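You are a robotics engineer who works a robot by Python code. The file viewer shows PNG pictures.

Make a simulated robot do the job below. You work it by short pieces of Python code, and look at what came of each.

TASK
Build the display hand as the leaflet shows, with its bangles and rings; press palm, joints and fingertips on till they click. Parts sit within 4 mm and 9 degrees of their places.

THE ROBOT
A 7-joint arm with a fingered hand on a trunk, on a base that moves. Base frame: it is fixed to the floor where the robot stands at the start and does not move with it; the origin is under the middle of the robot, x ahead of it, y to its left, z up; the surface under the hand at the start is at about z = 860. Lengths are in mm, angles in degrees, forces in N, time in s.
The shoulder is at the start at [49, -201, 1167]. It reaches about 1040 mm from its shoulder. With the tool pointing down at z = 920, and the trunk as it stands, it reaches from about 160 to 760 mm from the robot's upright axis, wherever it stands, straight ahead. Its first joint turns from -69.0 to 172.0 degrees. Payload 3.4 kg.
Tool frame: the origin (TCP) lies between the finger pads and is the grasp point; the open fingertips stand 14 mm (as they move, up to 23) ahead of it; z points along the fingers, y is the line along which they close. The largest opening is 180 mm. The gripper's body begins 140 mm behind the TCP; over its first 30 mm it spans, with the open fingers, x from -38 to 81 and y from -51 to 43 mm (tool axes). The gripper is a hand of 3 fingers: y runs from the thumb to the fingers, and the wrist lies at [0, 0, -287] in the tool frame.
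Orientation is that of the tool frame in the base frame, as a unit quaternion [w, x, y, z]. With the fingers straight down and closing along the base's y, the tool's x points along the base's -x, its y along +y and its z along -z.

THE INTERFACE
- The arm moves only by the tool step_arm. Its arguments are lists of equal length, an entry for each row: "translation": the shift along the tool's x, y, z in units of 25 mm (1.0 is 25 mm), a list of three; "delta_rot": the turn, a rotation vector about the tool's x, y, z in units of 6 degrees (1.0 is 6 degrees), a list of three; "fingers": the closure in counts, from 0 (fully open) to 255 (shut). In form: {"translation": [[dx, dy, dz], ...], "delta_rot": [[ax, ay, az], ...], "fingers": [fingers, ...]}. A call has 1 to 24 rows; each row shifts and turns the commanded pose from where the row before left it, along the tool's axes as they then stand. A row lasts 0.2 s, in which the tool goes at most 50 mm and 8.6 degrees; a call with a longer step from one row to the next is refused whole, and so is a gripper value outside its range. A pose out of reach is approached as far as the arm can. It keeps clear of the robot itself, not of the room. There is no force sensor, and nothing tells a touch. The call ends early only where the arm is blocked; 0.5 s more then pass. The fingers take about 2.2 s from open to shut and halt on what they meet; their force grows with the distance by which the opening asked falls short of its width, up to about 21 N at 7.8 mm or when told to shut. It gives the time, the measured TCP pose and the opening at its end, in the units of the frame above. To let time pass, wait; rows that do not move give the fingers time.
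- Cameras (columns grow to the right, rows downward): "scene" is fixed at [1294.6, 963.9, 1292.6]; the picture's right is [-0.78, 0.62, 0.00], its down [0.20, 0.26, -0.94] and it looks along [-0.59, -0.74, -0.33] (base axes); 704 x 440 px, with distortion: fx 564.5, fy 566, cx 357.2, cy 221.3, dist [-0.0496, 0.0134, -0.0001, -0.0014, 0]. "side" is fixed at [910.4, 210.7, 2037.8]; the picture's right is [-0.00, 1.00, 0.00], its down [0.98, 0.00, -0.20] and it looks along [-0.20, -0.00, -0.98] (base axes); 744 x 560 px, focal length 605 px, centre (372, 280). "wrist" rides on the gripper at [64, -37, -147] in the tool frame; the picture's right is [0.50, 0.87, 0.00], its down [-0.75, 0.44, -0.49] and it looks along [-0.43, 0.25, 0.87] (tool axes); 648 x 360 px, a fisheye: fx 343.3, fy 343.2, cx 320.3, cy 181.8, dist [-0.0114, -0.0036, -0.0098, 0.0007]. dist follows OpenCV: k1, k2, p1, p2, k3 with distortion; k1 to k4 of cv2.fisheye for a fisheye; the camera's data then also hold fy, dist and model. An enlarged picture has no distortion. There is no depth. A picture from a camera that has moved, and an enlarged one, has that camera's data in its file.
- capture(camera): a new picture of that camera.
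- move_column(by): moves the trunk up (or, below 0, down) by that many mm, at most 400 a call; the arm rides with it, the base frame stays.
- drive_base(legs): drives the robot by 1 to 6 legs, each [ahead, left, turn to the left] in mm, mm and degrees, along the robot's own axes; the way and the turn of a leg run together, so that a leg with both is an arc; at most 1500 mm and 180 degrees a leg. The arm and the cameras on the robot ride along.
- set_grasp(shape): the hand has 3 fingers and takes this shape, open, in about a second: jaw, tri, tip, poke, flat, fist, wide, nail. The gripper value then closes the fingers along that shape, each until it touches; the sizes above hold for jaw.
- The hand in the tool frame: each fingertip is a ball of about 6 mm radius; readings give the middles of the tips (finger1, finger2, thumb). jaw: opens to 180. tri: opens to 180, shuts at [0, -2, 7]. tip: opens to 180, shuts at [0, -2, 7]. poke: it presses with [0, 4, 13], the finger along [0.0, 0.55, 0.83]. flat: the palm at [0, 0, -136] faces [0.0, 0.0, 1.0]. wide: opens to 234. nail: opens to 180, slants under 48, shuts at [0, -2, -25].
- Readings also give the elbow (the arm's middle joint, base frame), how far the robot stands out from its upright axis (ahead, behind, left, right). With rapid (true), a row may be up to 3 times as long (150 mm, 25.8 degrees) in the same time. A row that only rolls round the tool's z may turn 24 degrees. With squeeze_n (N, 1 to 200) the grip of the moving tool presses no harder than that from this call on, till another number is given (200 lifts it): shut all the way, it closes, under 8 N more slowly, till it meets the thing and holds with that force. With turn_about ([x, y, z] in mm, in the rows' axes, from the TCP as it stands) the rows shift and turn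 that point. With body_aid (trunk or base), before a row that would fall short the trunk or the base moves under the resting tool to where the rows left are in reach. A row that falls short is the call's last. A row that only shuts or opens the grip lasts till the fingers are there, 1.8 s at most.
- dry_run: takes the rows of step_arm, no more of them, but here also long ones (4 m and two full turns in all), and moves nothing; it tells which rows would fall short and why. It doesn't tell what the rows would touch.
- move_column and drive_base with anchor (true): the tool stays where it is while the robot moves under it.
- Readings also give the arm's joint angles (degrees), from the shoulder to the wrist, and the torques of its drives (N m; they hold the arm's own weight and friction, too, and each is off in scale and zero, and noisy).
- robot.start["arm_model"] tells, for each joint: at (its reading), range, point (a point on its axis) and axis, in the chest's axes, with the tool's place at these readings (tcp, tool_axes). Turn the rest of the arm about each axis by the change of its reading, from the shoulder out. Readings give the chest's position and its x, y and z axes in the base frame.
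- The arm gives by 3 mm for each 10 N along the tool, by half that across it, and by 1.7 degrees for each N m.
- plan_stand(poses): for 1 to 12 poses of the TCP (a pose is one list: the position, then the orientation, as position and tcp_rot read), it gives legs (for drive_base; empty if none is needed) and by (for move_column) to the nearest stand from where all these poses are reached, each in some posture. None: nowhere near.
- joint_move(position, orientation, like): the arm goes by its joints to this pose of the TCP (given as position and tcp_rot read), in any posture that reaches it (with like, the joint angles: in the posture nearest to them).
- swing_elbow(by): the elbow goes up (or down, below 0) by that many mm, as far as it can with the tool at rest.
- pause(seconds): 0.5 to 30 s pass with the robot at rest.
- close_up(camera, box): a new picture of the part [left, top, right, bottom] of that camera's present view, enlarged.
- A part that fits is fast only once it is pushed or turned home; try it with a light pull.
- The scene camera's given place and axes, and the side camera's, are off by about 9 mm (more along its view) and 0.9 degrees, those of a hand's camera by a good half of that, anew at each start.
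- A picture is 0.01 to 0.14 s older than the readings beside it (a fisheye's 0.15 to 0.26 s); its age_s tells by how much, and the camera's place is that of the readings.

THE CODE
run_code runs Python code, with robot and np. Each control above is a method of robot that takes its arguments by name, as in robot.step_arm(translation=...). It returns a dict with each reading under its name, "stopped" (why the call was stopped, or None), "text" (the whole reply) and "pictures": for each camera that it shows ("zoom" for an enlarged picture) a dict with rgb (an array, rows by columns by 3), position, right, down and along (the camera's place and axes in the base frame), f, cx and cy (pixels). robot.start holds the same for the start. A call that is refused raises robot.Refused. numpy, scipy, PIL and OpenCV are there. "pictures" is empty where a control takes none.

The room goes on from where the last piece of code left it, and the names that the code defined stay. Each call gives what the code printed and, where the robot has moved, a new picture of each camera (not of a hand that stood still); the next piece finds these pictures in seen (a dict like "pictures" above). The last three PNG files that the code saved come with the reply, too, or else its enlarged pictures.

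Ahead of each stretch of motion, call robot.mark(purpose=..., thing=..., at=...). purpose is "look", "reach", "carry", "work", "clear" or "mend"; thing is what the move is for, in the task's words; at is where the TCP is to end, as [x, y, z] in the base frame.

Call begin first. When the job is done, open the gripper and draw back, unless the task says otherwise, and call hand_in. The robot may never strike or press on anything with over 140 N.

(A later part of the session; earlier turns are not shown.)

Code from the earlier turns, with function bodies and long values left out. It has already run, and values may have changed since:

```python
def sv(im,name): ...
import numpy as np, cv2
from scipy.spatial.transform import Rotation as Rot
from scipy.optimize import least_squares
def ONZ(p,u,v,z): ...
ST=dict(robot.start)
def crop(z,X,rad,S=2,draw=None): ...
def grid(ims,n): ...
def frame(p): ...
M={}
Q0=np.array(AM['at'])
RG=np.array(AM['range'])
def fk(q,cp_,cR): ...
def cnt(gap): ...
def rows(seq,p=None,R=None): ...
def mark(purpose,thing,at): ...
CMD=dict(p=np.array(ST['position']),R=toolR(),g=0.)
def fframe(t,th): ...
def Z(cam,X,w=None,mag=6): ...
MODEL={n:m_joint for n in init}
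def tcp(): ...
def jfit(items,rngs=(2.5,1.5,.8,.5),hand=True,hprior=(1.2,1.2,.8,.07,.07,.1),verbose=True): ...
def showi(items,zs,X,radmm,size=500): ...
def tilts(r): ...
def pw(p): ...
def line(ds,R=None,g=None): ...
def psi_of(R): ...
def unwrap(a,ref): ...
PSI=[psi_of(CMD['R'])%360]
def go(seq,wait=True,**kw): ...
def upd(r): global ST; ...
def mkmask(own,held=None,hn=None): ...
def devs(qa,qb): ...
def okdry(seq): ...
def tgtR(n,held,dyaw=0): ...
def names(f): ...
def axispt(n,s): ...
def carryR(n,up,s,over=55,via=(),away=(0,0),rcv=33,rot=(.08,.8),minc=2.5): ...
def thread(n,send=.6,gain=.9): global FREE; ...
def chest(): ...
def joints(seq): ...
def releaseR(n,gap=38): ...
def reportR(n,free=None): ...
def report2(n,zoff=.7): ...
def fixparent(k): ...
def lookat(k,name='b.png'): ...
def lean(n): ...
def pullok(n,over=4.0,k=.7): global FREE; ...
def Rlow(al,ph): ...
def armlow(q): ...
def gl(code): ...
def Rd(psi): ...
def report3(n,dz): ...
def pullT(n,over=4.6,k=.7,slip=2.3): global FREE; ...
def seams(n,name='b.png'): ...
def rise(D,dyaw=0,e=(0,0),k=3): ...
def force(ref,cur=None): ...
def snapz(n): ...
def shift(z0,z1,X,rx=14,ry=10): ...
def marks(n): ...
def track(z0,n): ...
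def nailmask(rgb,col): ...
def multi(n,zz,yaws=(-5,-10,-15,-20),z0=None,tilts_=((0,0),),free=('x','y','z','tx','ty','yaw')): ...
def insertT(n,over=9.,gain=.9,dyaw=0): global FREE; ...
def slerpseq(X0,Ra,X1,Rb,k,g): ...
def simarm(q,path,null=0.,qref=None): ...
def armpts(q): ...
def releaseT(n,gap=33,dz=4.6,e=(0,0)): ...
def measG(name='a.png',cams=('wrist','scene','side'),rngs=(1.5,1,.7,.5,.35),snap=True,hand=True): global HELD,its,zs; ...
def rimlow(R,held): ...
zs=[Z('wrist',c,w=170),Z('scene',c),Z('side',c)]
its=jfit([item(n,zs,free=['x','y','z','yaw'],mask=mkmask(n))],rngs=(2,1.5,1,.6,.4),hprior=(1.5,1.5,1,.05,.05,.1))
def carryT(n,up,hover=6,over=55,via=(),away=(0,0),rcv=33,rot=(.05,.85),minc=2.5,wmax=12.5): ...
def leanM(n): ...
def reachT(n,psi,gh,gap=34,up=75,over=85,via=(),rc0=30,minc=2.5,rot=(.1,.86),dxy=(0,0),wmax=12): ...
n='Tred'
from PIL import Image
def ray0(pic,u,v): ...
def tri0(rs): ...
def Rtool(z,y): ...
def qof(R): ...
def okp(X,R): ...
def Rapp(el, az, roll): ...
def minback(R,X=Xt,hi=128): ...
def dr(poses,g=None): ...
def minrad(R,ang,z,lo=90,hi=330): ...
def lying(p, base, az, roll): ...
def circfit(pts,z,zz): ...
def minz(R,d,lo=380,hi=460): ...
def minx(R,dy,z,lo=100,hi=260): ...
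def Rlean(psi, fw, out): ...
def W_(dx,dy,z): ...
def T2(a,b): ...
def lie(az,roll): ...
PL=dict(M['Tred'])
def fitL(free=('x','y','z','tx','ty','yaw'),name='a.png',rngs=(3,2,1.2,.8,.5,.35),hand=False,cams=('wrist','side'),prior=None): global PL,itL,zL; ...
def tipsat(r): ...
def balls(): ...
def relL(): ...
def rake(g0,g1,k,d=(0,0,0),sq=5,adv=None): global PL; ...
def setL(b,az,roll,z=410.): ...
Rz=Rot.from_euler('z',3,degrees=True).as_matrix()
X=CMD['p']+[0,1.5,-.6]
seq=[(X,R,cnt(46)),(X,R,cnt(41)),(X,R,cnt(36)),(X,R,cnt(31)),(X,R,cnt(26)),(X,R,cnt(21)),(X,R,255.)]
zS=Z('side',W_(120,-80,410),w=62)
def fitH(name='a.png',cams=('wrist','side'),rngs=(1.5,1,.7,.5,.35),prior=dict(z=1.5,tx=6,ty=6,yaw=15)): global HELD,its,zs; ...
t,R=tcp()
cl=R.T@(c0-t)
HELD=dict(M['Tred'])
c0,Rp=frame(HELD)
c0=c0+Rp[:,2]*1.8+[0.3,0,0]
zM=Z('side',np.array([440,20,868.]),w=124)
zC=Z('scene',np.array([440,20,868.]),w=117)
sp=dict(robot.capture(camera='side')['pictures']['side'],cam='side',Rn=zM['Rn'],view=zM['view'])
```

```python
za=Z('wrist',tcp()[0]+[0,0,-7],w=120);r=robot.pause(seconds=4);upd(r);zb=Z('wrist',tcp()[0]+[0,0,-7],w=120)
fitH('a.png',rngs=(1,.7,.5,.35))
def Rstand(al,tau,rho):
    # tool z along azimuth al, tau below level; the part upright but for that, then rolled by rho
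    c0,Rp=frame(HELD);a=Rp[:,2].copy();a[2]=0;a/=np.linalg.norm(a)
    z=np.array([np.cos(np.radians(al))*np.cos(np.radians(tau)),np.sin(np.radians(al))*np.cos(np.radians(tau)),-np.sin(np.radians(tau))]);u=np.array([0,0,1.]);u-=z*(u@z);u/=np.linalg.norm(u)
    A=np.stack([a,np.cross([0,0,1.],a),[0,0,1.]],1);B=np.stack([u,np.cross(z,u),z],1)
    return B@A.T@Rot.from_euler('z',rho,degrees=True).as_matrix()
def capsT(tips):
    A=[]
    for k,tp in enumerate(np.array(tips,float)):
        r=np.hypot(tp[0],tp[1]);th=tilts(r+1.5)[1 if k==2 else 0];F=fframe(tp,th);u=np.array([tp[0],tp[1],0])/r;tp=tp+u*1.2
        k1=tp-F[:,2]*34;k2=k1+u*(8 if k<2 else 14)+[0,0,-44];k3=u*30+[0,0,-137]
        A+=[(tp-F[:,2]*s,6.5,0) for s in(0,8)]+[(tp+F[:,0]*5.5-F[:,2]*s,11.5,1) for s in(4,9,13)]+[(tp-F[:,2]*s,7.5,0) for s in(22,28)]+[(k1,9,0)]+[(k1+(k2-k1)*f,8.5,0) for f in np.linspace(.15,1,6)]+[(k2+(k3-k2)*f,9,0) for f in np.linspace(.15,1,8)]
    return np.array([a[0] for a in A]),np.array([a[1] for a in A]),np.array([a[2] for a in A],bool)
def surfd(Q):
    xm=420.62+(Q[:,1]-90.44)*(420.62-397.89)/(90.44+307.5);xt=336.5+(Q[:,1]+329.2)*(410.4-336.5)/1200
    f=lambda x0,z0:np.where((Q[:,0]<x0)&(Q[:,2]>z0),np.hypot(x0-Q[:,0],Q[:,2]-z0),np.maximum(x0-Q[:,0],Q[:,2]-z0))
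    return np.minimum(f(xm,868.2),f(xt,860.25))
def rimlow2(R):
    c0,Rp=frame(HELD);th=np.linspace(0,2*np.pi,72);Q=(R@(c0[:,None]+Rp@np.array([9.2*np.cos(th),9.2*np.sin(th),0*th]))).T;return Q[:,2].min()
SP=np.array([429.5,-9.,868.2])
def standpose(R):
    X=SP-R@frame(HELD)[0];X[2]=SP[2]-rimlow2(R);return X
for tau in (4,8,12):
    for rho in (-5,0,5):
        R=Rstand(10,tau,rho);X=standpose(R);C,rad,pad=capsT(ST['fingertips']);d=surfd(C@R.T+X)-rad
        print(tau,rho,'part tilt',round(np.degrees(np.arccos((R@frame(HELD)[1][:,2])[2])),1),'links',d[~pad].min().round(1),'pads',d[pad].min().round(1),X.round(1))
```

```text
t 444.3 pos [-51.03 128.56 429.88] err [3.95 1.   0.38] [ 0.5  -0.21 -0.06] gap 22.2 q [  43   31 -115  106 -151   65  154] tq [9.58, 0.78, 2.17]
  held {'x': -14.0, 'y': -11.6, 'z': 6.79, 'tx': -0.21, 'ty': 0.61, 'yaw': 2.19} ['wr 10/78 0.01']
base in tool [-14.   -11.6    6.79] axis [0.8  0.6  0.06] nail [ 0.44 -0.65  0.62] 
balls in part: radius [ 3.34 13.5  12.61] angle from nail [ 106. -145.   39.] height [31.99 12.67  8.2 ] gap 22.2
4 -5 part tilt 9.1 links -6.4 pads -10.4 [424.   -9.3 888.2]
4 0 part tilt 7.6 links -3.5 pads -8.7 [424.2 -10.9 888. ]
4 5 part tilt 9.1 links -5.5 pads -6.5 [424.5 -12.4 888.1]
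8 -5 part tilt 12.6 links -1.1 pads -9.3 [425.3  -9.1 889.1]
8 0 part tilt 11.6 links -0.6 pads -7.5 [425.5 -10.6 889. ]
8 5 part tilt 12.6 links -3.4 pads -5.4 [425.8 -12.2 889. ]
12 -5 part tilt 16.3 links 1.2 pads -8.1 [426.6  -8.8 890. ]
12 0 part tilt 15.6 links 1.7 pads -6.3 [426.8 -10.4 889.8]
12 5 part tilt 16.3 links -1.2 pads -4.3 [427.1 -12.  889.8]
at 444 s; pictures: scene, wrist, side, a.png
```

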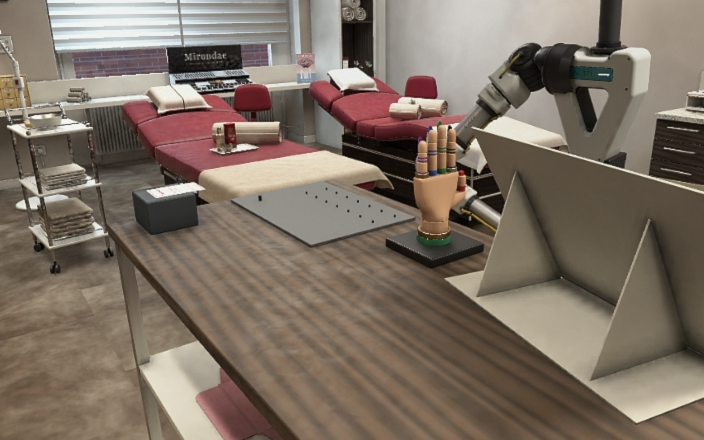

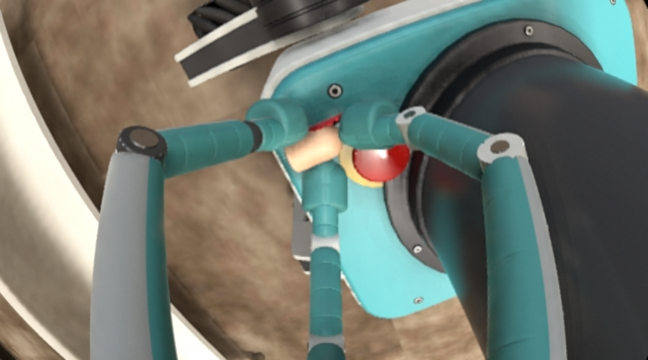

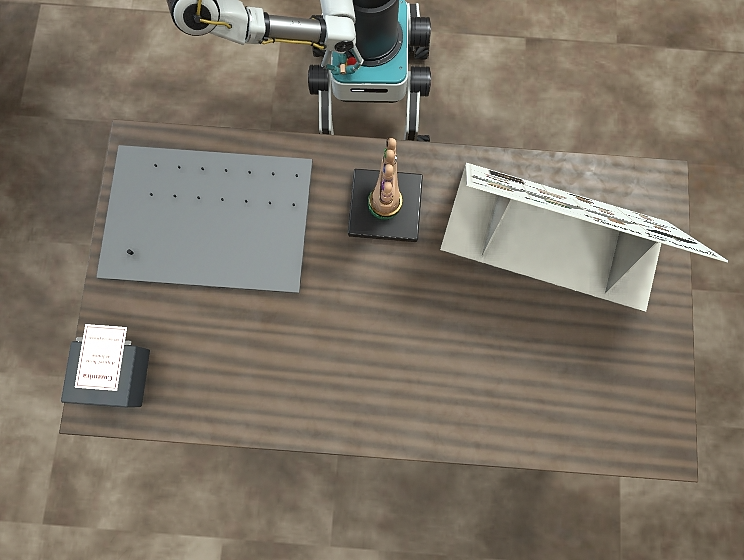

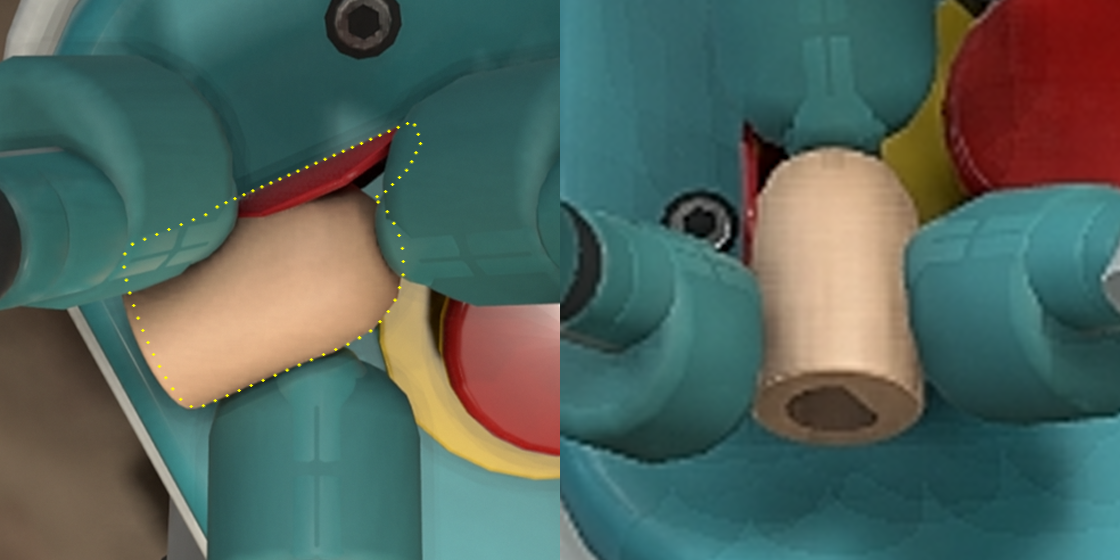

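```python
from scipy.interpolate import PchipInterpolator,CubicSpline
def split(R,psi0):
    z=R[:,2];ax=np.cross([0,0,-1.],z);s=np.linalg.norm(ax);rv=ax/max(s,1e-9)*np.arctan2(s,-z[2])
    return unwrap(psi_of(Rot.from_rotvec(-rv).as_matrix()@R),psi0),np.degrees(rv[:2])
def join(psi,sw): return Rot.from_rotvec(np.radians([sw[0],sw[1],0])).as_matrix()@Rd(psi)
def swg(al,pitch): return pitch*np.array([np.sin(np.radians(al)),-np.cos(np.radians(al))])
def flow(keys,vmax=40,wmax=8.2,a0=6,a1=5,v0=3,v1=5,g=None,p0=None):
    # keys: (pos, psi, swing[, fingers]); a smooth curve through them from the commanded pose
    ps,sw=split(CMD['R'],PSI[0]);K=[np.r_[CMD['p'],ps,sw,CMD['g']]]
    for k in keys: K.append(np.r_[k[0],k[1],k[2],k[3] if len(k)>3 else K[-1][6]])
    K=np.array(K,float);d=np.sqrt((np.diff(K[:,:3],axis=0)**2).sum(1)+(np.diff(K[:,3:6],axis=0)**2).sum(1)*16);u=np.r_[0,np.cumsum(d)]
    f=PchipInterpolator(u,K);U=np.linspace(0,u[-1],1500);V=f(U);Rs=[join(v[3],v[4:6]) for v in V]
    dp=np.linalg.norm(np.diff(V[:,:3],axis=0),axis=1);dr_=np.array([np.degrees(np.linalg.norm(Rot.from_matrix(a.T@b).as_rotvec())) for a,b in zip(Rs[:-1],Rs[1:])])
    ds=np.maximum(dp,dr_*vmax/wmax);S=np.r_[0,np.cumsum(ds)];Sm=(S[1:]+S[:-1])/2
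    v=np.minimum(vmax,np.minimum(np.sqrt(v0**2+2*a0*Sm),np.sqrt(v1**2*.25+2*a1*(S[-1]-Sm))));T=np.r_[0,np.cumsum(ds/v)];N=int(np.ceil(T[-1]))
    W=f(np.interp(np.arange(1,N+1)*T[-1]/N,T,U));return [(w[:3],join(w[3],w[4:6]),float(w[6])) for w in W]
SP=np.array([427.,-9.,868.2]);Rs_=Rstand(12,11,1);Xs=standpose(Rs_);pf,sf=split(Rs_,213);print(Xs,pf,sf,split(CMD['R'],36))
e=tcp()[0]-CMD['p'];eo=np.array([3.5,1.5,.8])
keys=[(np.array([-47,119,470.]),38,(0,4)),(np.array([50,25,615.]),85,(2,0)),(np.array([170,-45,800.]),155,swg(15,12)),(np.array([285,-40,950.]),pf-8,swg(15,33)),(np.array([395,-18,965.]),pf,swg(13,64)),(Xs-eo+[-1,0,40],pf,sf*.985),(Xs-eo+[0,0,14],pf,sf)]
seq=flow(keys,vmax=42);rw=rows(seq);print(len(seq),np.linalg.norm(rw['delta_rot'],axis=1).max()*6,np.linalg.norm(rw['translation'],axis=1).max()*25)
s_=[seq[int(round(i))] for i in np.linspace(0,len(seq)-1,24)];print(robot.dry_run(**rows(s_))['text'])
cp_=np.array(ST['chest position']);cR=np.array(ST['chest axes']).T;q=np.array(ST['joint angles'],float)
C,rad,pad=capsT(ST['fingertips']);C=np.vstack([C,[[64,-37,-147],[0,0,-160],[0,0,-200]]]);rad=np.r_[rad,28,52,50]
for nul in (0,.02):
    Q=simarm(q,seq,null=nul,qref=np.array(Q0))
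    for i,(qq,s) in enumerate(zip(Q,seq)):
        if i%3==0 or i==len(seq)-1:
            A=armpts(qq);da=(surfd(np.array([a[0] for a in A]))-np.array([a[1] for a in A])).min();dh=(surfd(C@s[1].T+s[0])-rad).min()
            print(i,np.round(s[0]),np.round(qq),'elbow',np.round(fk(qq,cp_,cR)[2][3]),'arm',round(da),'hand',round(dh))
```

```text
[424.12 -10.87 889.62] 227.75559240343512 [ 16.43 -77.27] (np.float64(36.0), array([-0.2 ,  3.79]))
38 8.036955870497605 31.645359062083152
would fall short: row 22 (row 22: joint 5 at its end (1 is at the shoulder); short by 31.0 mm and 8.0 degrees; another posture of the arm reaches the last pose; with body_aid the robot looks for a place from which the rows are in reach)
fingertips at the last pose, as now bent (base frame): [[431.0, -10.0, 916.0], [430.0, -25.0, 897.0], [425.0, 1.0, 893.0]]
0 [-54. 127. 435.] [  43.   31. -115.  107. -151.   66.  154.] elbow [  81. -170.  887.] arm 205 hand 355
3 [-42. 114. 484.] [  49.   35. -115.  116. -148.   69.  151.] elbow [  96. -194.  916.] arm 189 hand 342
6 [ -1.  71. 552.] [  63.   43. -121.  126. -142.   67.  132.] elbow [ 123. -240.  993.] arm 178 hand 302
9 [ 45.  29. 608.] [  81.   51. -130.  132. -136.   61.  104.] elbow [ 127. -278. 1079.] arm 193 hand 252
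12 [ 88.  -5. 674.] [ 101.   58. -140.  137. -128.   56.   73.] elbow [ 102. -310. 1164.] arm 183 hand 190
15 [128. -32. 737.] [ 124.   65. -152.  139. -118.   54.   38.] elbow [  50. -336. 1226.] arm 200 hand 147
18 [168. -45. 796.] [ 143.   68. -161.  140. -109.   54.    5.] elbow [   4. -348. 1261.] arm 188 hand 143
21 [202. -45. 853.] [ 158.   69. -165.  140. -102.   55.  -24.] elbow [ -26. -350. 1284.] arm 196 hand 116
24 [234. -43. 908.] [ 170.   70. -168.  139.  -96.   56.  -52.] elbow [ -55. -355. 1288.] arm 216 hand 97
27 [292. -39. 952.] [ 175.   73. -168.  137. -102.   51.  -71.] elbow [ -69. -360. 1278.] arm 220 hand 88
30 [376. -22. 964.] [ 154.   74. -152.  140. -141.   44.  -50.] elbow [ -36. -361. 1252.] arm 171 hand 78
33 [414. -14. 948.] [ 124.   73. -138.  143. -185.   54.  -24.] elbow [   9. -356. 1210.] arm 112 hand 53
36 [421. -12. 908.] [ 109.   68. -136.  141. -204.   61.  -14.] elbow [  42. -344. 1182.] arm 69 hand 12
37 [421. -12. 903.] [ 108.   68. -136.  140. -206.   62.  -13.] elbow [  45. -343. 1180.] arm 66 hand 7
0 [-54. 127. 435.] [  43.   32. -114.  107. -151.   66.  153.] elbow [  78. -172.  887.] arm 208 hand 355
3 [-42. 114. 484.] [  48.   36. -114.  116. -148.   69.  150.] elbow [  91. -197.  914.] arm 194 hand 342
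6 [ -1.  71. 552.] [  62.   44. -120.  127. -142.   67.  131.] elbow [ 117. -244.  990.] arm 182 hand 302
9 [ 45.  29. 608.] [  76.   54. -125.  132. -136.   63.  101.] elbow [ 109. -289. 1067.] arm 192 hand 252
12 [ 88.  -5. 674.] [  89.   65. -125.  137. -127.   63.   65.] elbow [  59. -334. 1126.] arm 183 hand 190
15 [128. -32. 737.] [  94.   77. -117.  139. -118.   67.   28.] elbow [  -9. -364. 1149.] arm 200 hand 147
18 [168. -45. 796.] [  96.   83. -106.  140. -111.   71.   -3.] elbow [ -43. -372. 1157.] arm 188 hand 143
21 [202. -45. 853.] [  98.   84.  -98.  140. -105.   74.  -30.] elbow [ -52. -374. 1165.] arm 196 hand 116
24 [234. -43. 908.] [ 101.   85.  -91.  139. -101.   75.  -56.] elbow [ -59. -375. 1172.] arm 216 hand 97
27 [292. -39. 952.] [ 102.   86.  -88.  137. -105.   68.  -77.] elbow [ -66. -376. 1174.] arm 220 hand 88
30 [376. -22. 964.] [  99.   85.  -93.  139. -135.   50.  -66.] elbow [ -54. -375. 1168.] arm 171 hand 78
33 [414. -14. 948.] [  90.   80. -100.  142. -179.   50.  -38.] elbow [ -25. -368. 1152.] arm 112 hand 53
36 [421. -12. 908.] [  72.   77.  -94.  140. -200.   53.  -28.] elbow [ -13. -362. 1117.] arm 69 hand 12
37 [421. -12. 903.] [  69.   76.  -91.  139. -200.   52.  -29.] elbow [ -14. -361. 1111.] arm 66 hand 7
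at 444 s; pictures: scene, wrist, side
```

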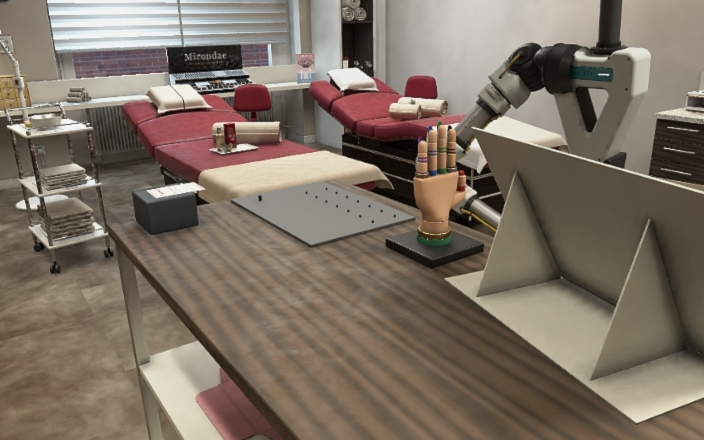

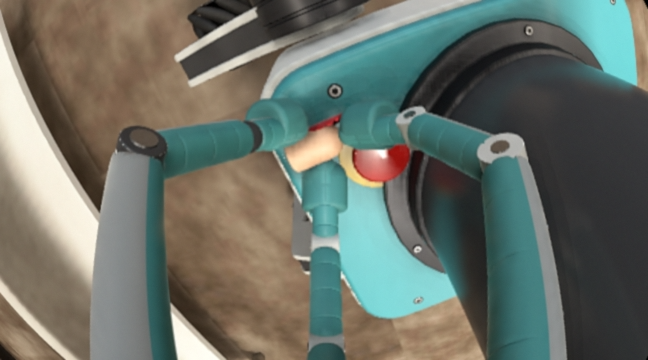

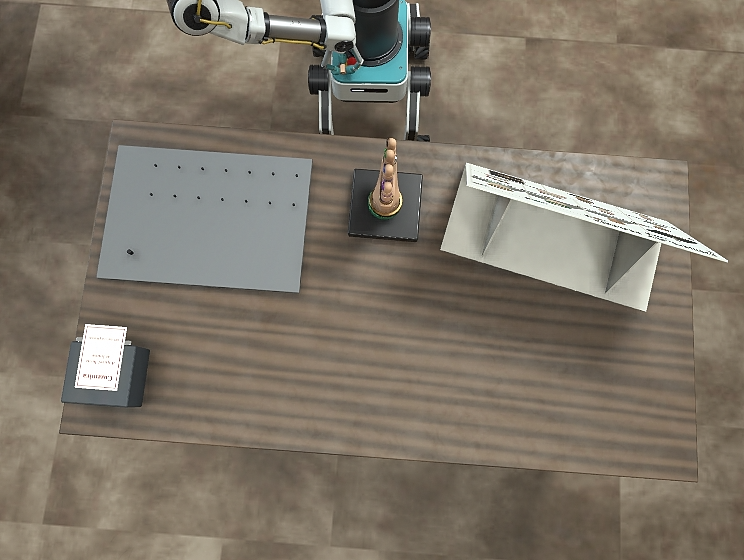

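```python
def bestq(X,R,starts):
    mid=(RG[:,0]+RG[:,1])/2;hw=(RG[:,1]-RG[:,0])/2;best=None
    for q0 in starts:
        def res(q):
            p,Rr,_,_=fk(q,cp_,cR);return np.concatenate([(p-X),np.degrees(Rot.from_matrix(Rr@R.T).as_rotvec())*3,.02*np.exp(-(hw-np.abs(q-mid))/8)*30])
        s=least_squares(res,q0,max_nfev=80);m=(hw-np.abs(s.x-mid)).min()
        if np.linalg.norm(s.fun[:6])<1 and s.x[5]>0 and(best is None or m>best[0]): best=(m,s.x)
    return best
st=[np.array(v,float) for v in ([110,30,-130,125,-150,90,0],[100,70,-110,130,-150,70,0],[90,60,-80,110,-60,50,0])]
for sp in [(427,-9),(432,79)]:
  for al in (-50,-35,-20,-5,60,90,110):
    SP=np.array([*sp,868.2]);R=Rstand(al,11,1);X=standpose(R);b=bestq(X,R,st)
    print(sp,al,None if b is None else (round(b[0]),np.round(b[1]),np.round(fk(b[1],cp_,cR)[2][3])))
```

```text
(427, -9) -50 (7, array([ 111.,    1., -140.,  103., -123.,  108.,   29.]), array([ 258.,   17., 1246.]))
(427, -9) -35 (6, array([ 111.,    7., -141.,  116., -140.,  109.,   28.]), array([ 256.,  -26., 1248.]))
(427, -9) -20 (3, array([ 112.,   16., -144.,  128., -160.,  108.,   23.]), array([ 246.,  -87., 1248.]))
(427, -9) -5 (-11, array([ 118.,   15., -158.,  135., -175.,  101.,   30.]), array([ 239.,  -81., 1280.]))
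(427, -9) 60 None
(427, -9) 90 None
(427, -9) 110 None
(432, 79) -50 (7, array([ 110.,  -11., -139.,   92., -115.,  108.,   26.]), array([ 249.,   96., 1240.]))
(432, 79) -35 (8, array([ 112.,   -6., -139.,  107., -129.,  107.,   29.]), array([ 252.,   66., 1252.]))
(432, 79) -20 (7, array([ 112.,    2., -139.,  120., -147.,  108.,   26.]), array([ 257.,   12., 1251.]))
(432, 79) -5 (0, array([ 115.,    6., -147.,  130., -164.,  103.,   27.]), array([ 252.,  -17., 1269.]))
(432, 79) 60 None
(432, 79) 90 None
(432, 79) 110 None
at 444 s; pictures: none, as the robot has not moved
```

```python
def surfd(Q):
    xm=420.62+(Q[:,1]-90.44)*(420.62-397.89)/(90.44+307.5);ym=90.44-(Q[:,0]-420.62)*.055;xt=336.5+(Q[:,1]+329.2)*(410.4-336.5)/1200
    def f(*d):
        d=np.array(d);return np.where((d>0).any(0),np.linalg.norm(np.maximum(d,0),axis=0),d.max(0))
    return np.minimum(f(xm-Q[:,0],Q[:,1]-ym,Q[:,2]-868.2),f(xt-Q[:,0],Q[:,2]-860.25))
SP=np.array([432.5,77.8,868.2]);AL=-36
for tau in (9,11,13):
    for rho in (-2,1,4):
        R=Rstand(AL,tau,rho);X=standpose(R);C,rad,pad=capsT(ST['fingertips']);d=surfd(C@R.T+X)-rad
        print(tau,rho,'part tilt',round(np.degrees(np.arccos((R@frame(HELD)[1][:,2])[2])),1),'links',d[~pad].min().round(1),'pads',d[pad].min().round(1),X.round(1))
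Rs_=Rstand(AL,11,0);Xs=standpose(Rs_);pf,sf=split(Rs_,180);print(Xs,pf,sf)
keys=[(np.array([-47,119,470.]),38,(0,4)),(np.array([55,65,615.]),75,(1,0)),(np.array([185,55,800.]),130,swg(AL,10)),(np.array([300,75,950.]),pf-8,swg(AL,30)),(np.array([400,88,962.]),pf,swg(AL,62)),(Xs-eo+[-1,1,40],pf,sf*.985),(Xs-eo+[0,0,12],pf,sf)]
seq=flow(keys,vmax=42);rw=rows(seq);print(len(seq),np.linalg.norm(rw['delta_rot'],axis=1).max()*6,np.linalg.norm(rw['translation'],axis=1).max()*25)
s_=[seq[int(round(i))] for i in np.linspace(0,len(seq)-1,24)];print(robot.dry_run(**rows(s_))['text'])
C,rad,pad=capsT(ST['fingertips']);C=np.vstack([C,[[64,-37,-147],[0,0,-160],[0,0,-200]]]);rad=np.r_[rad,28,52,50]
for nul in (.02,):
    Q=simarm(q,seq,null=nul,qref=np.array(Q0))
    for i,(qq,s) in enumerate(zip(Q,seq)):
        if i%3==0 or i==len(seq)-1:
            A=armpts(qq);da=(surfd(np.array([a[0] for a in A]))-np.array([a[1] for a in A])).min();H=C@s[1].T+s[0];dh=(surfd(H)-rad).min()
            dd=(np.hypot(np.maximum(440-H[:,0],0),np.maximum(np.abs(H[:,1]-248)-20,0))-rad).min()
            print(i,np.round(s[0]),np.round(qq),'elbow',np.round(fk(qq,cp_,cR)[2][3]),'arm',round(da),'hand',round(dh),'display',round(dd))
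```

```text
9 -2 part tilt 12.7 links 1.6 pads -5.1 [429.2  79.8 889.2]
9 1 part tilt 12.6 links 3.0 pads -4.5 [428.6  79.1 889.2]
9 4 part tilt 13.2 links 3.8 pads -3.7 [428.1  78.3 889.2]
11 -2 part tilt 14.7 links 2.6 pads -4.9 [429.8  79.5 889.7]
11 1 part tilt 14.6 links 3.3 pads -4.3 [429.2  78.7 889.6]
11 4 part tilt 15.1 links 4.0 pads -3.5 [428.6  77.9 889.6]
13 -2 part tilt 16.7 links 2.8 pads -4.7 [430.3  79.1 890.1]
13 1 part tilt 16.6 links 3.5 pads -4.1 [429.7  78.3 890. ]
13 4 part tilt 17.0 links 4.3 pads -3.3 [429.2  77.5 890. ]
[429.38  78.94 889.63] 180.75559240343512 [-46.44 -63.91]
33 7.979418534047856 34.745505408456076
every row is in reach
fingertips at the last pose, as now bent (base frame): [[436.0, 73.0, 914.0], [425.0, 64.0, 895.0], [441.0, 85.0, 891.0]]
0 [-54. 126. 435.] [  43.   32. -114.  107. -151.   66.  153.] elbow [  78. -172.  887.] arm 208 hand 355 display 441
3 [-42. 115. 484.] [  48.   36. -114.  116. -148.   69.  150.] elbow [  91. -196.  913.] arm 194 hand 342 display 432
6 [  8.  82. 559.] [  63.   42. -118.  127. -141.   69.  133.] elbow [ 126. -234.  989.] arm 173 hand 295 display 399
9 [ 70.  63. 636.] [  79.   47. -121.  133. -131.   68.  106.] elbow [ 146. -258. 1071.] arm 182 hand 234 display 356
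12 [125.  57. 715.] [  93.   48. -119.  136. -118.   72.   79.] elbow [ 158. -261. 1138.] arm 183 hand 162 display 307
15 [179.  55. 792.] [ 102.   47. -113.  135. -108.   79.   52.] elbow [ 163. -256. 1188.] arm 174 hand 131 display 255
18 [231.  61. 875.] [ 110.   44. -106.  131. -100.   88.   27.] elbow [ 172. -239. 1232.] arm 190 hand 105 display 193
21 [291.  74. 947.] [ 117.   36. -104.  126.  -99.   95.    6.] elbow [ 189. -194. 1283.] arm 216 hand 88 display 135
24 [370.  86. 960.] [ 125.   17. -118.  119. -110.   96.    9.] elbow [ 214.  -84. 1338.] arm 176 hand 74 display 83
27 [413.  85. 955.] [ 126.   -1. -132.  114. -117.   98.   22.] elbow [ 223.   34. 1344.] arm 120 hand 60 display 63
30 [426.  78. 915.] [ 118.   -9. -141.  108. -122.  102.   30.] elbow [ 237.   87. 1291.] arm 62 hand 20 display 60
32 [426.  77. 901.] [ 116.  -10. -142.  107. -123.  103.   31.] elbow [ 241.   89. 1276.] arm 51 hand 6 display 60
at 444 s; pictures: scene, wrist, side
```

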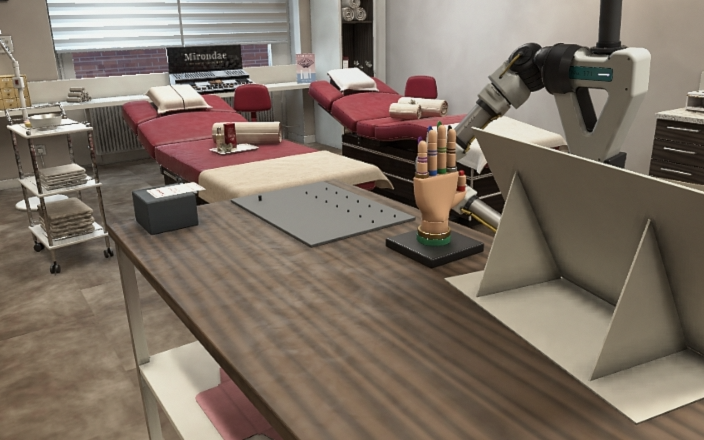

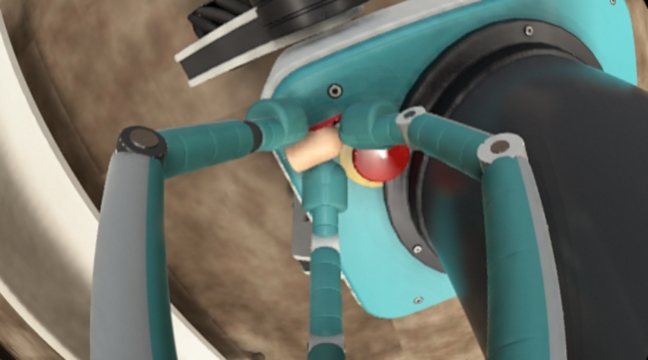

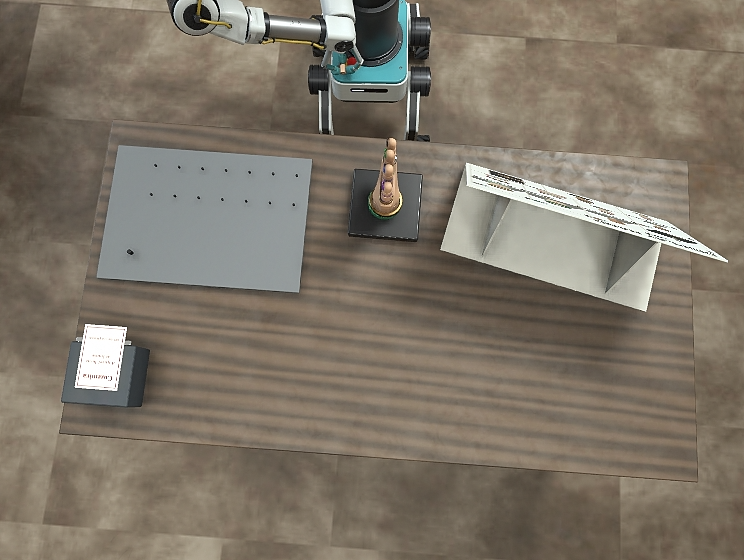

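```python
Rs_=Rstand(AL,8,2);Xs=standpose(Rs_);pf,sf=split(Rs_,180)
keys=[(np.array([-47,119,470.]),38,(0,4)),(np.array([55,65,615.]),75,(1,0)),(np.array([185,55,800.]),130,swg(AL,10)),(np.array([300,75,950.]),pf-8,swg(AL,30)),(np.array([398,86,958.]),pf,swg(AL,63)),(Xs-eo+[-1,1,40],pf,sf*.985),(Xs-eo+[0,0,12],pf,sf)]
seq=flow(keys,vmax=42);okdry(seq);print(len(seq))
mark('mend','red fingertip',Xs+[0,0,12]);go(seq);PSI[0]=pf
print(ST['fingertips'])
fitH('b.png',cams=('wrist','scene'),rngs=(1.2,1,.7,.5,.35))
zC=Z('scene',tcp()[0],w=117);zM=Z('side',tcp()[0],w=124)
sv(grid([crop(zC,tcp()[0]+[0,0,-8],45,3),crop(zM,tcp()[0]+[0,0,-8],45,3)],2),'a.png')
```

```text
33
t 453.1 pos [427.65  76.76 901.75] err [ 2.95 -0.76  1.59] [ 0.25  0.13 -0.09] gap 22.2 q [ 114   -9 -140  107 -126  109   32] tq [21.1, 0.92, 3.62]
[[11.0, 6.8, 6.1], [-12.0, 7.1, 5.8], [-0.3, -17.2, 6.5]]
  held {'x': -14.99, 'y': -11.66, 'z': 6.85, 'tx': 2.64, 'ty': -1.57, 'yaw': -2.4} ['wr 43/78 0.03']
base in tool [-14.99 -11.66   6.85] axis [0.83 0.56 0.04] nail [ 0.4  -0.64  0.65] 
balls in part: radius [ 2.29 14.01 12.81] angle from nail [ 153. -146.   44.] height [31.8  12.88  9.08] gap 22.2
at 453 s; pictures: scene, wrist, side, b.png, a.png
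```

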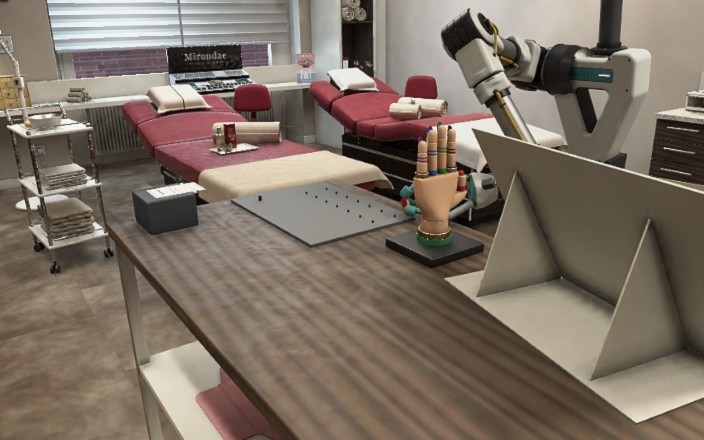

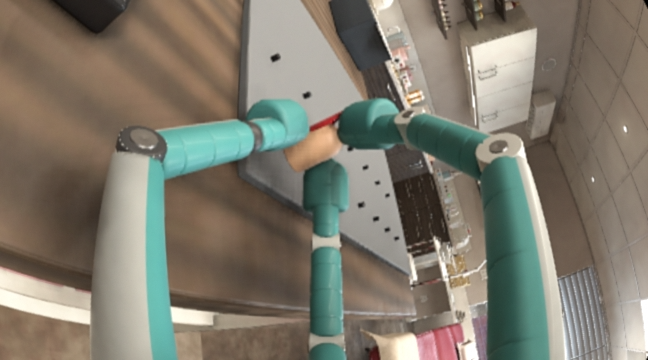

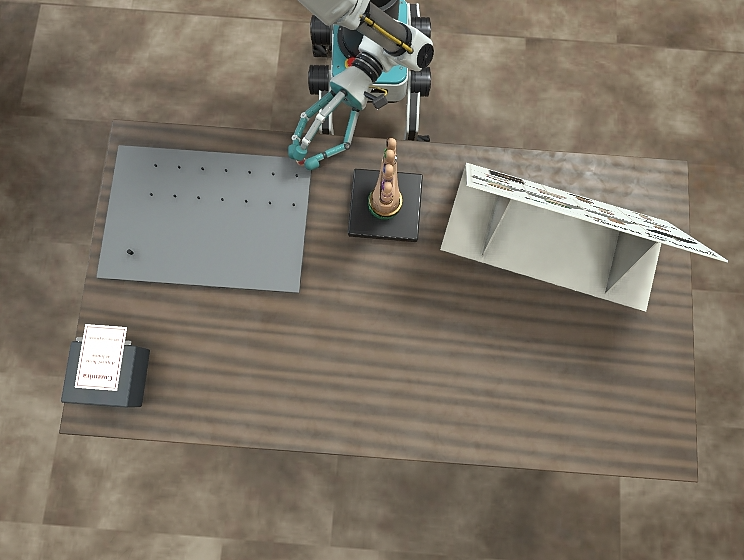

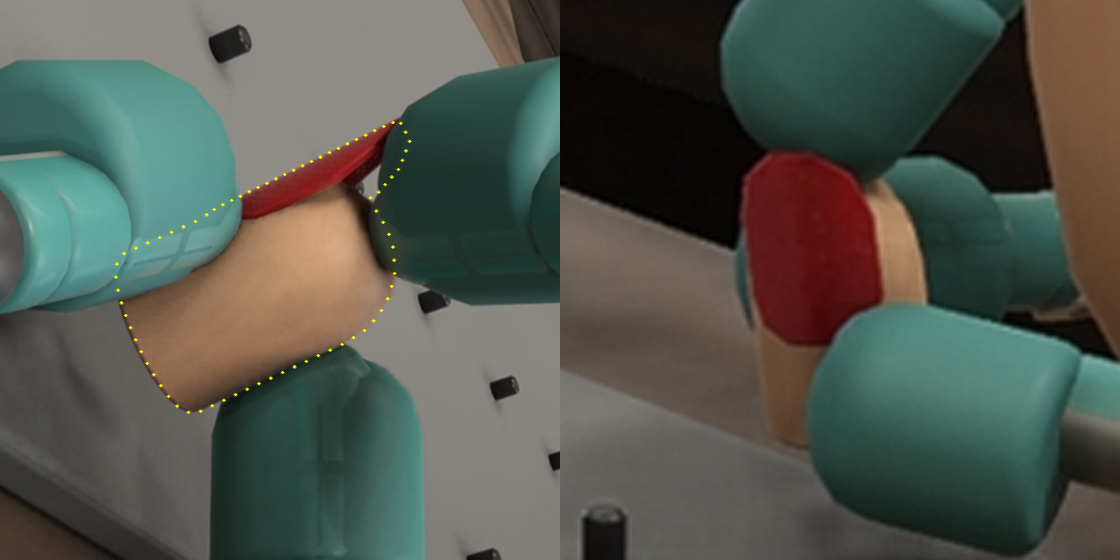

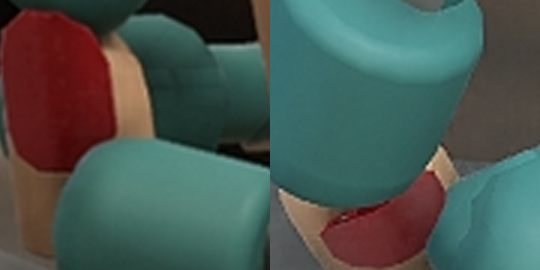

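```python
measG(snap=False,rngs=(2,1.5,1,.7,.5,.35))
t,R=tcp();print('rim over mat',t[2]+rimlow2(R)-868.2)
C,rad,pad=capsT(ST['fingertips']);X=standpose(R);d=surfd(C@R.T+X)-rad;print('move',X-t,'links',d[~pad].min(),'pads',d[pad].min())
zC=Z('scene',tcp()[0],w=117);zM=Z('side',tcp()[0],w=124);zH=Z('wrist',np.array([425,82,872.]),w=200)
edge=np.array([[420.62-.057*s,90.44-s,868.2] for s in np.arange(0,60,3.)]+[[420.62+s,90.44-.055*s,868.2] for s in np.arange(0,60,3.)])
sv(grid([crop(z,np.array([428,80,880.]),110,2.5,draw=[(edge,(255,255,0))]) for z in (zH,zC,zM)],3),'b.png')
```

```text
tool [426.93  76.15 901.56] -cmd [ 2.24 -1.37  1.41] [ 0.25  0.13 -0.08] -read [-0.72 -0.61 -0.19 -0.    0.    0.  ]
  held {'x': -15.38, 'y': -11.1, 'z': 8.4, 'tx': 2.71, 'ty': 0.94, 'yaw': 18.43} ['wr 50/85 0.03', 'sc 37/95 0.17', 'si 47/110 0.09']
base in tool [-15.38 -11.1    8.4 ] axis in tool [ 0.84  0.54 -0.  ] base [431.68  73.17 881.59] axis [ 0.13 -0.06  0.99] from upright 8.3 tool-cmd [ 2.24 -1.37  1.41]
rim over mat 12.063611428025524
move [  0.82   4.63 -12.06] links 2.687466091383044 pads -2.94265969489477
at 453 s; pictures: a.png, b.png
```

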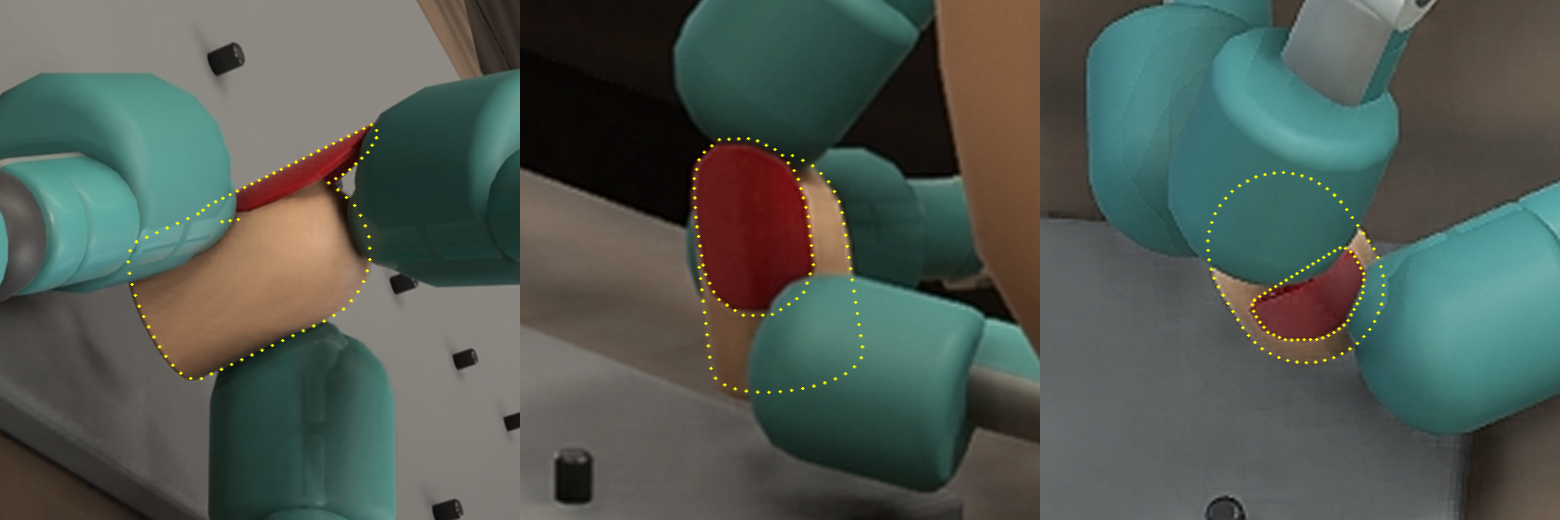

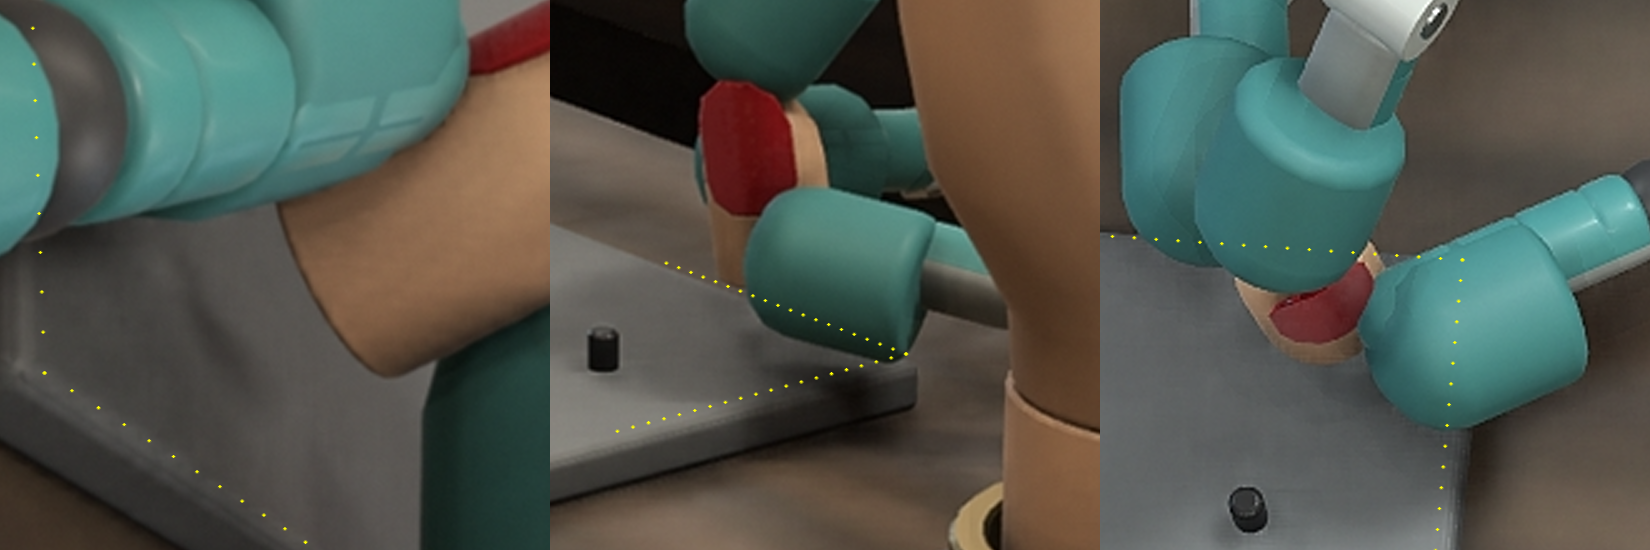

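```python
d=np.array([.8,5.,-12.8]);seq=line([d*[.5,.5,.2],d*[1,1,.5],d*[1,1,.75],d*[1,1,.9],d]);okdry(seq)
mark('mend','red fingertip',tcp()[0]+d);go(seq)
measG(snap=False,rngs=(2,1.5,1,.7,.5,.35));t,R=tcp();print('rim over mat',t[2]+rimlow2(R)-868.2,ST['fingertips'])
zC=Z('scene',tcp()[0],w=117);zH=Z('wrist',np.array([428,80,875.]),w=200)
sv(grid([crop(z,np.array([430,78,878.]),130,3,draw=[(edge,(255,255,0))]) for z in (zH,zC)],2),'b.png')
```

```text
t 454.9 pos [428.52  82.64 890.1 ] err [3.03 0.12 2.75] [ 1.22  0.2  -0.12] gap 22.0 q [ 112   -9 -140  105 -126  108   32] tq [18.4, 1.0, 3.26]
tool [427.96  81.92 890.05] -cmd [ 2.47 -0.6   2.7 ] [ 1.22  0.2  -0.12] -read [-0.56 -0.72 -0.04  0.    0.    0.  ]
  held {'x': -15.61, 'y': -11.29, 'z': 8.85, 'tx': 2.09, 'ty': 2.38, 'yaw': 18.79} ['wr 45/85 0.03', 'sc 41/95 0.13', 'si 46/110 0.08']
base in tool [-15.61 -11.29   8.85] axis in tool [ 0.83  0.56 -0.01] base [433.03  79.07 869.67] axis [ 0.11 -0.09  0.99] from upright 8.2 tool-cmd [ 2.47 -0.6   2.7 ]
rim over mat 0.1522810498314584 [[11.0, 6.8, 6.1], [-11.2, 7.0, 6.5], [0.4, -16.2, 6.6]]
at 455 s; pictures: scene, wrist, side, a.png, b.png
```

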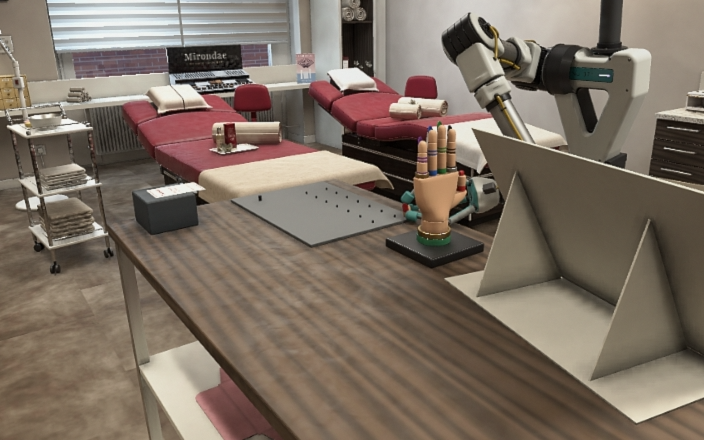

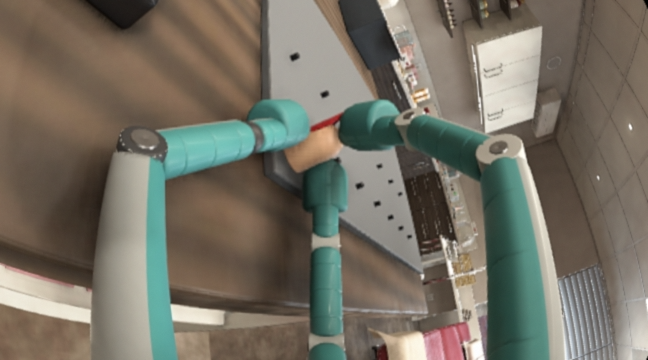

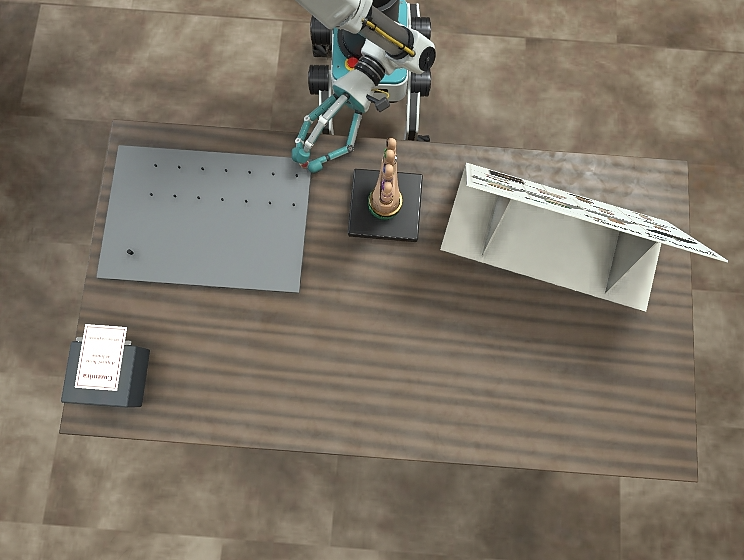

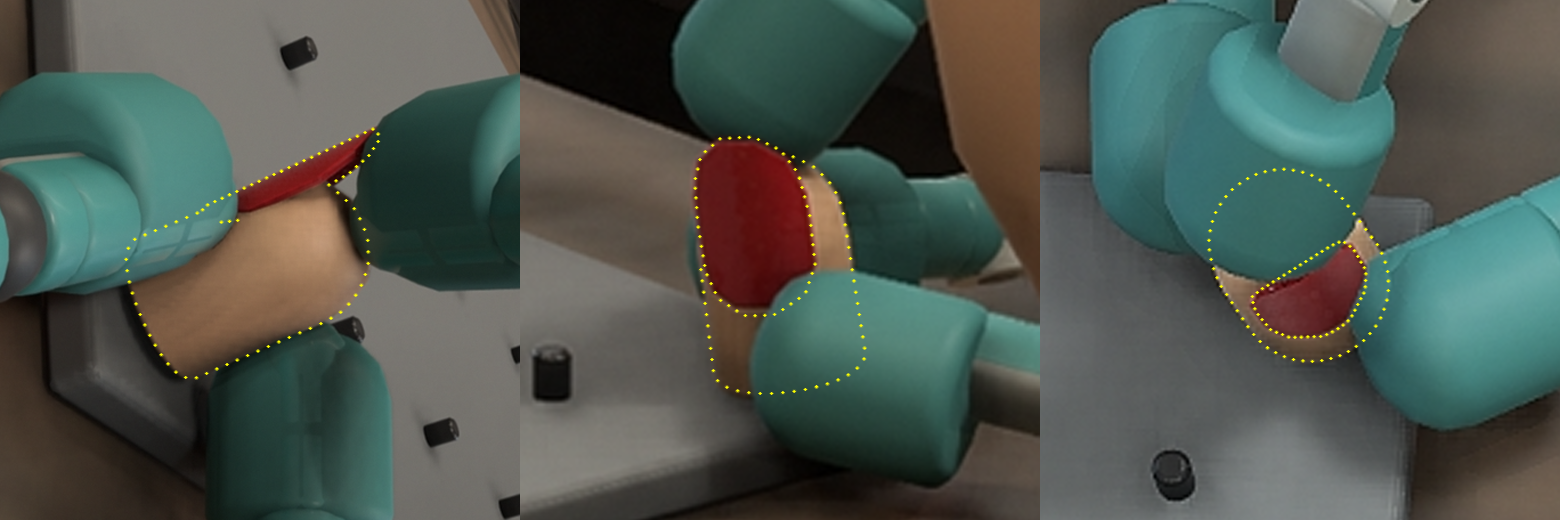

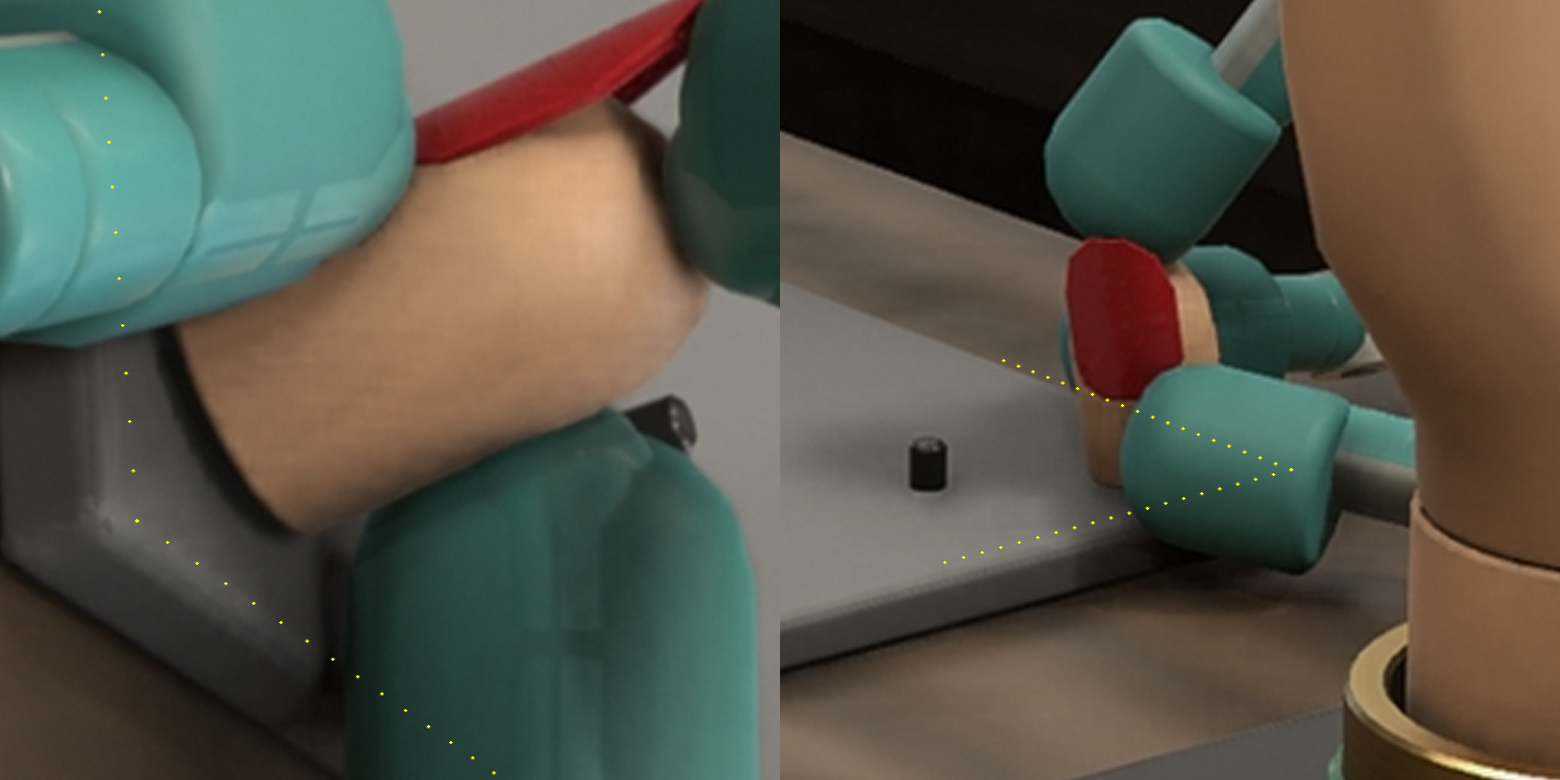

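```python
R=CMD['R'];X=CMD['p'].copy()
seq=[(X+[0,0,1.2],R,cnt(22)),(X+[0,0,2.4],R,cnt(26)),(X+[0,0,3.6],R,cnt(30)),(X+[0,0,5.2],R,cnt(35)),(X+[0,0,7],R,cnt(40))]
c0,Rp=frame(HELD);t,Rn=tcp();base=t+Rn@c0;xd=Rn@Rp[:,0]
mark('mend','red fingertip',t+[0,0,6]);go(seq)
M[n].update(x=base[0],y=base[1],z=868.2,yaw=float(np.degrees(np.arctan2(xd[1],xd[0]))),tx=0,ty=0);M[n].pop('R0',None);print(pw(M[n]))
c=frame(M[n])[0]+[0,0,15];zz=[Z('wrist',c,w=150),Z('scene',c),Z('side',c)]
it=jfit([dict(n=n,m=MODEL[n],p=M[n],free=['x','y','z','yaw'],zs=zz,mask=mkmask(n))],rngs=(2,1.5,1,.6,.4),hand=True)
sv(grid(showi(it[:1],zz,c,32,520),3),'a.png');print(it[0]['p']['yaw'])
```

```text
t 457.0 pos [426.65  82.28 894.8 ] err [ 1.16 -0.24  0.44] [ 0.27  0.09 -0.22] gap 38.6 q [ 112  -10 -140  106 -126  109   32] tq [20.67, 0.56, 3.73]
[ 433.03   79.07  868.2     0.      0.   -148.02]
tool [426.98  81.82 894.4 ] -cmd [ 1.49 -0.7   0.05] [ 0.27  0.09 -0.22] -read [ 0.33 -0.46 -0.39 -0.    0.   -0.  ]
  Tred {'x': 431.12, 'y': 79.61, 'z': 868.27, 'yaw': -150.09} ['wr 80/84 0.06', 'sc 29/96 0.14', 'si 78/110 0.11']
-150.09211360249637
at 457 s; pictures: scene, wrist, side, a.png
```

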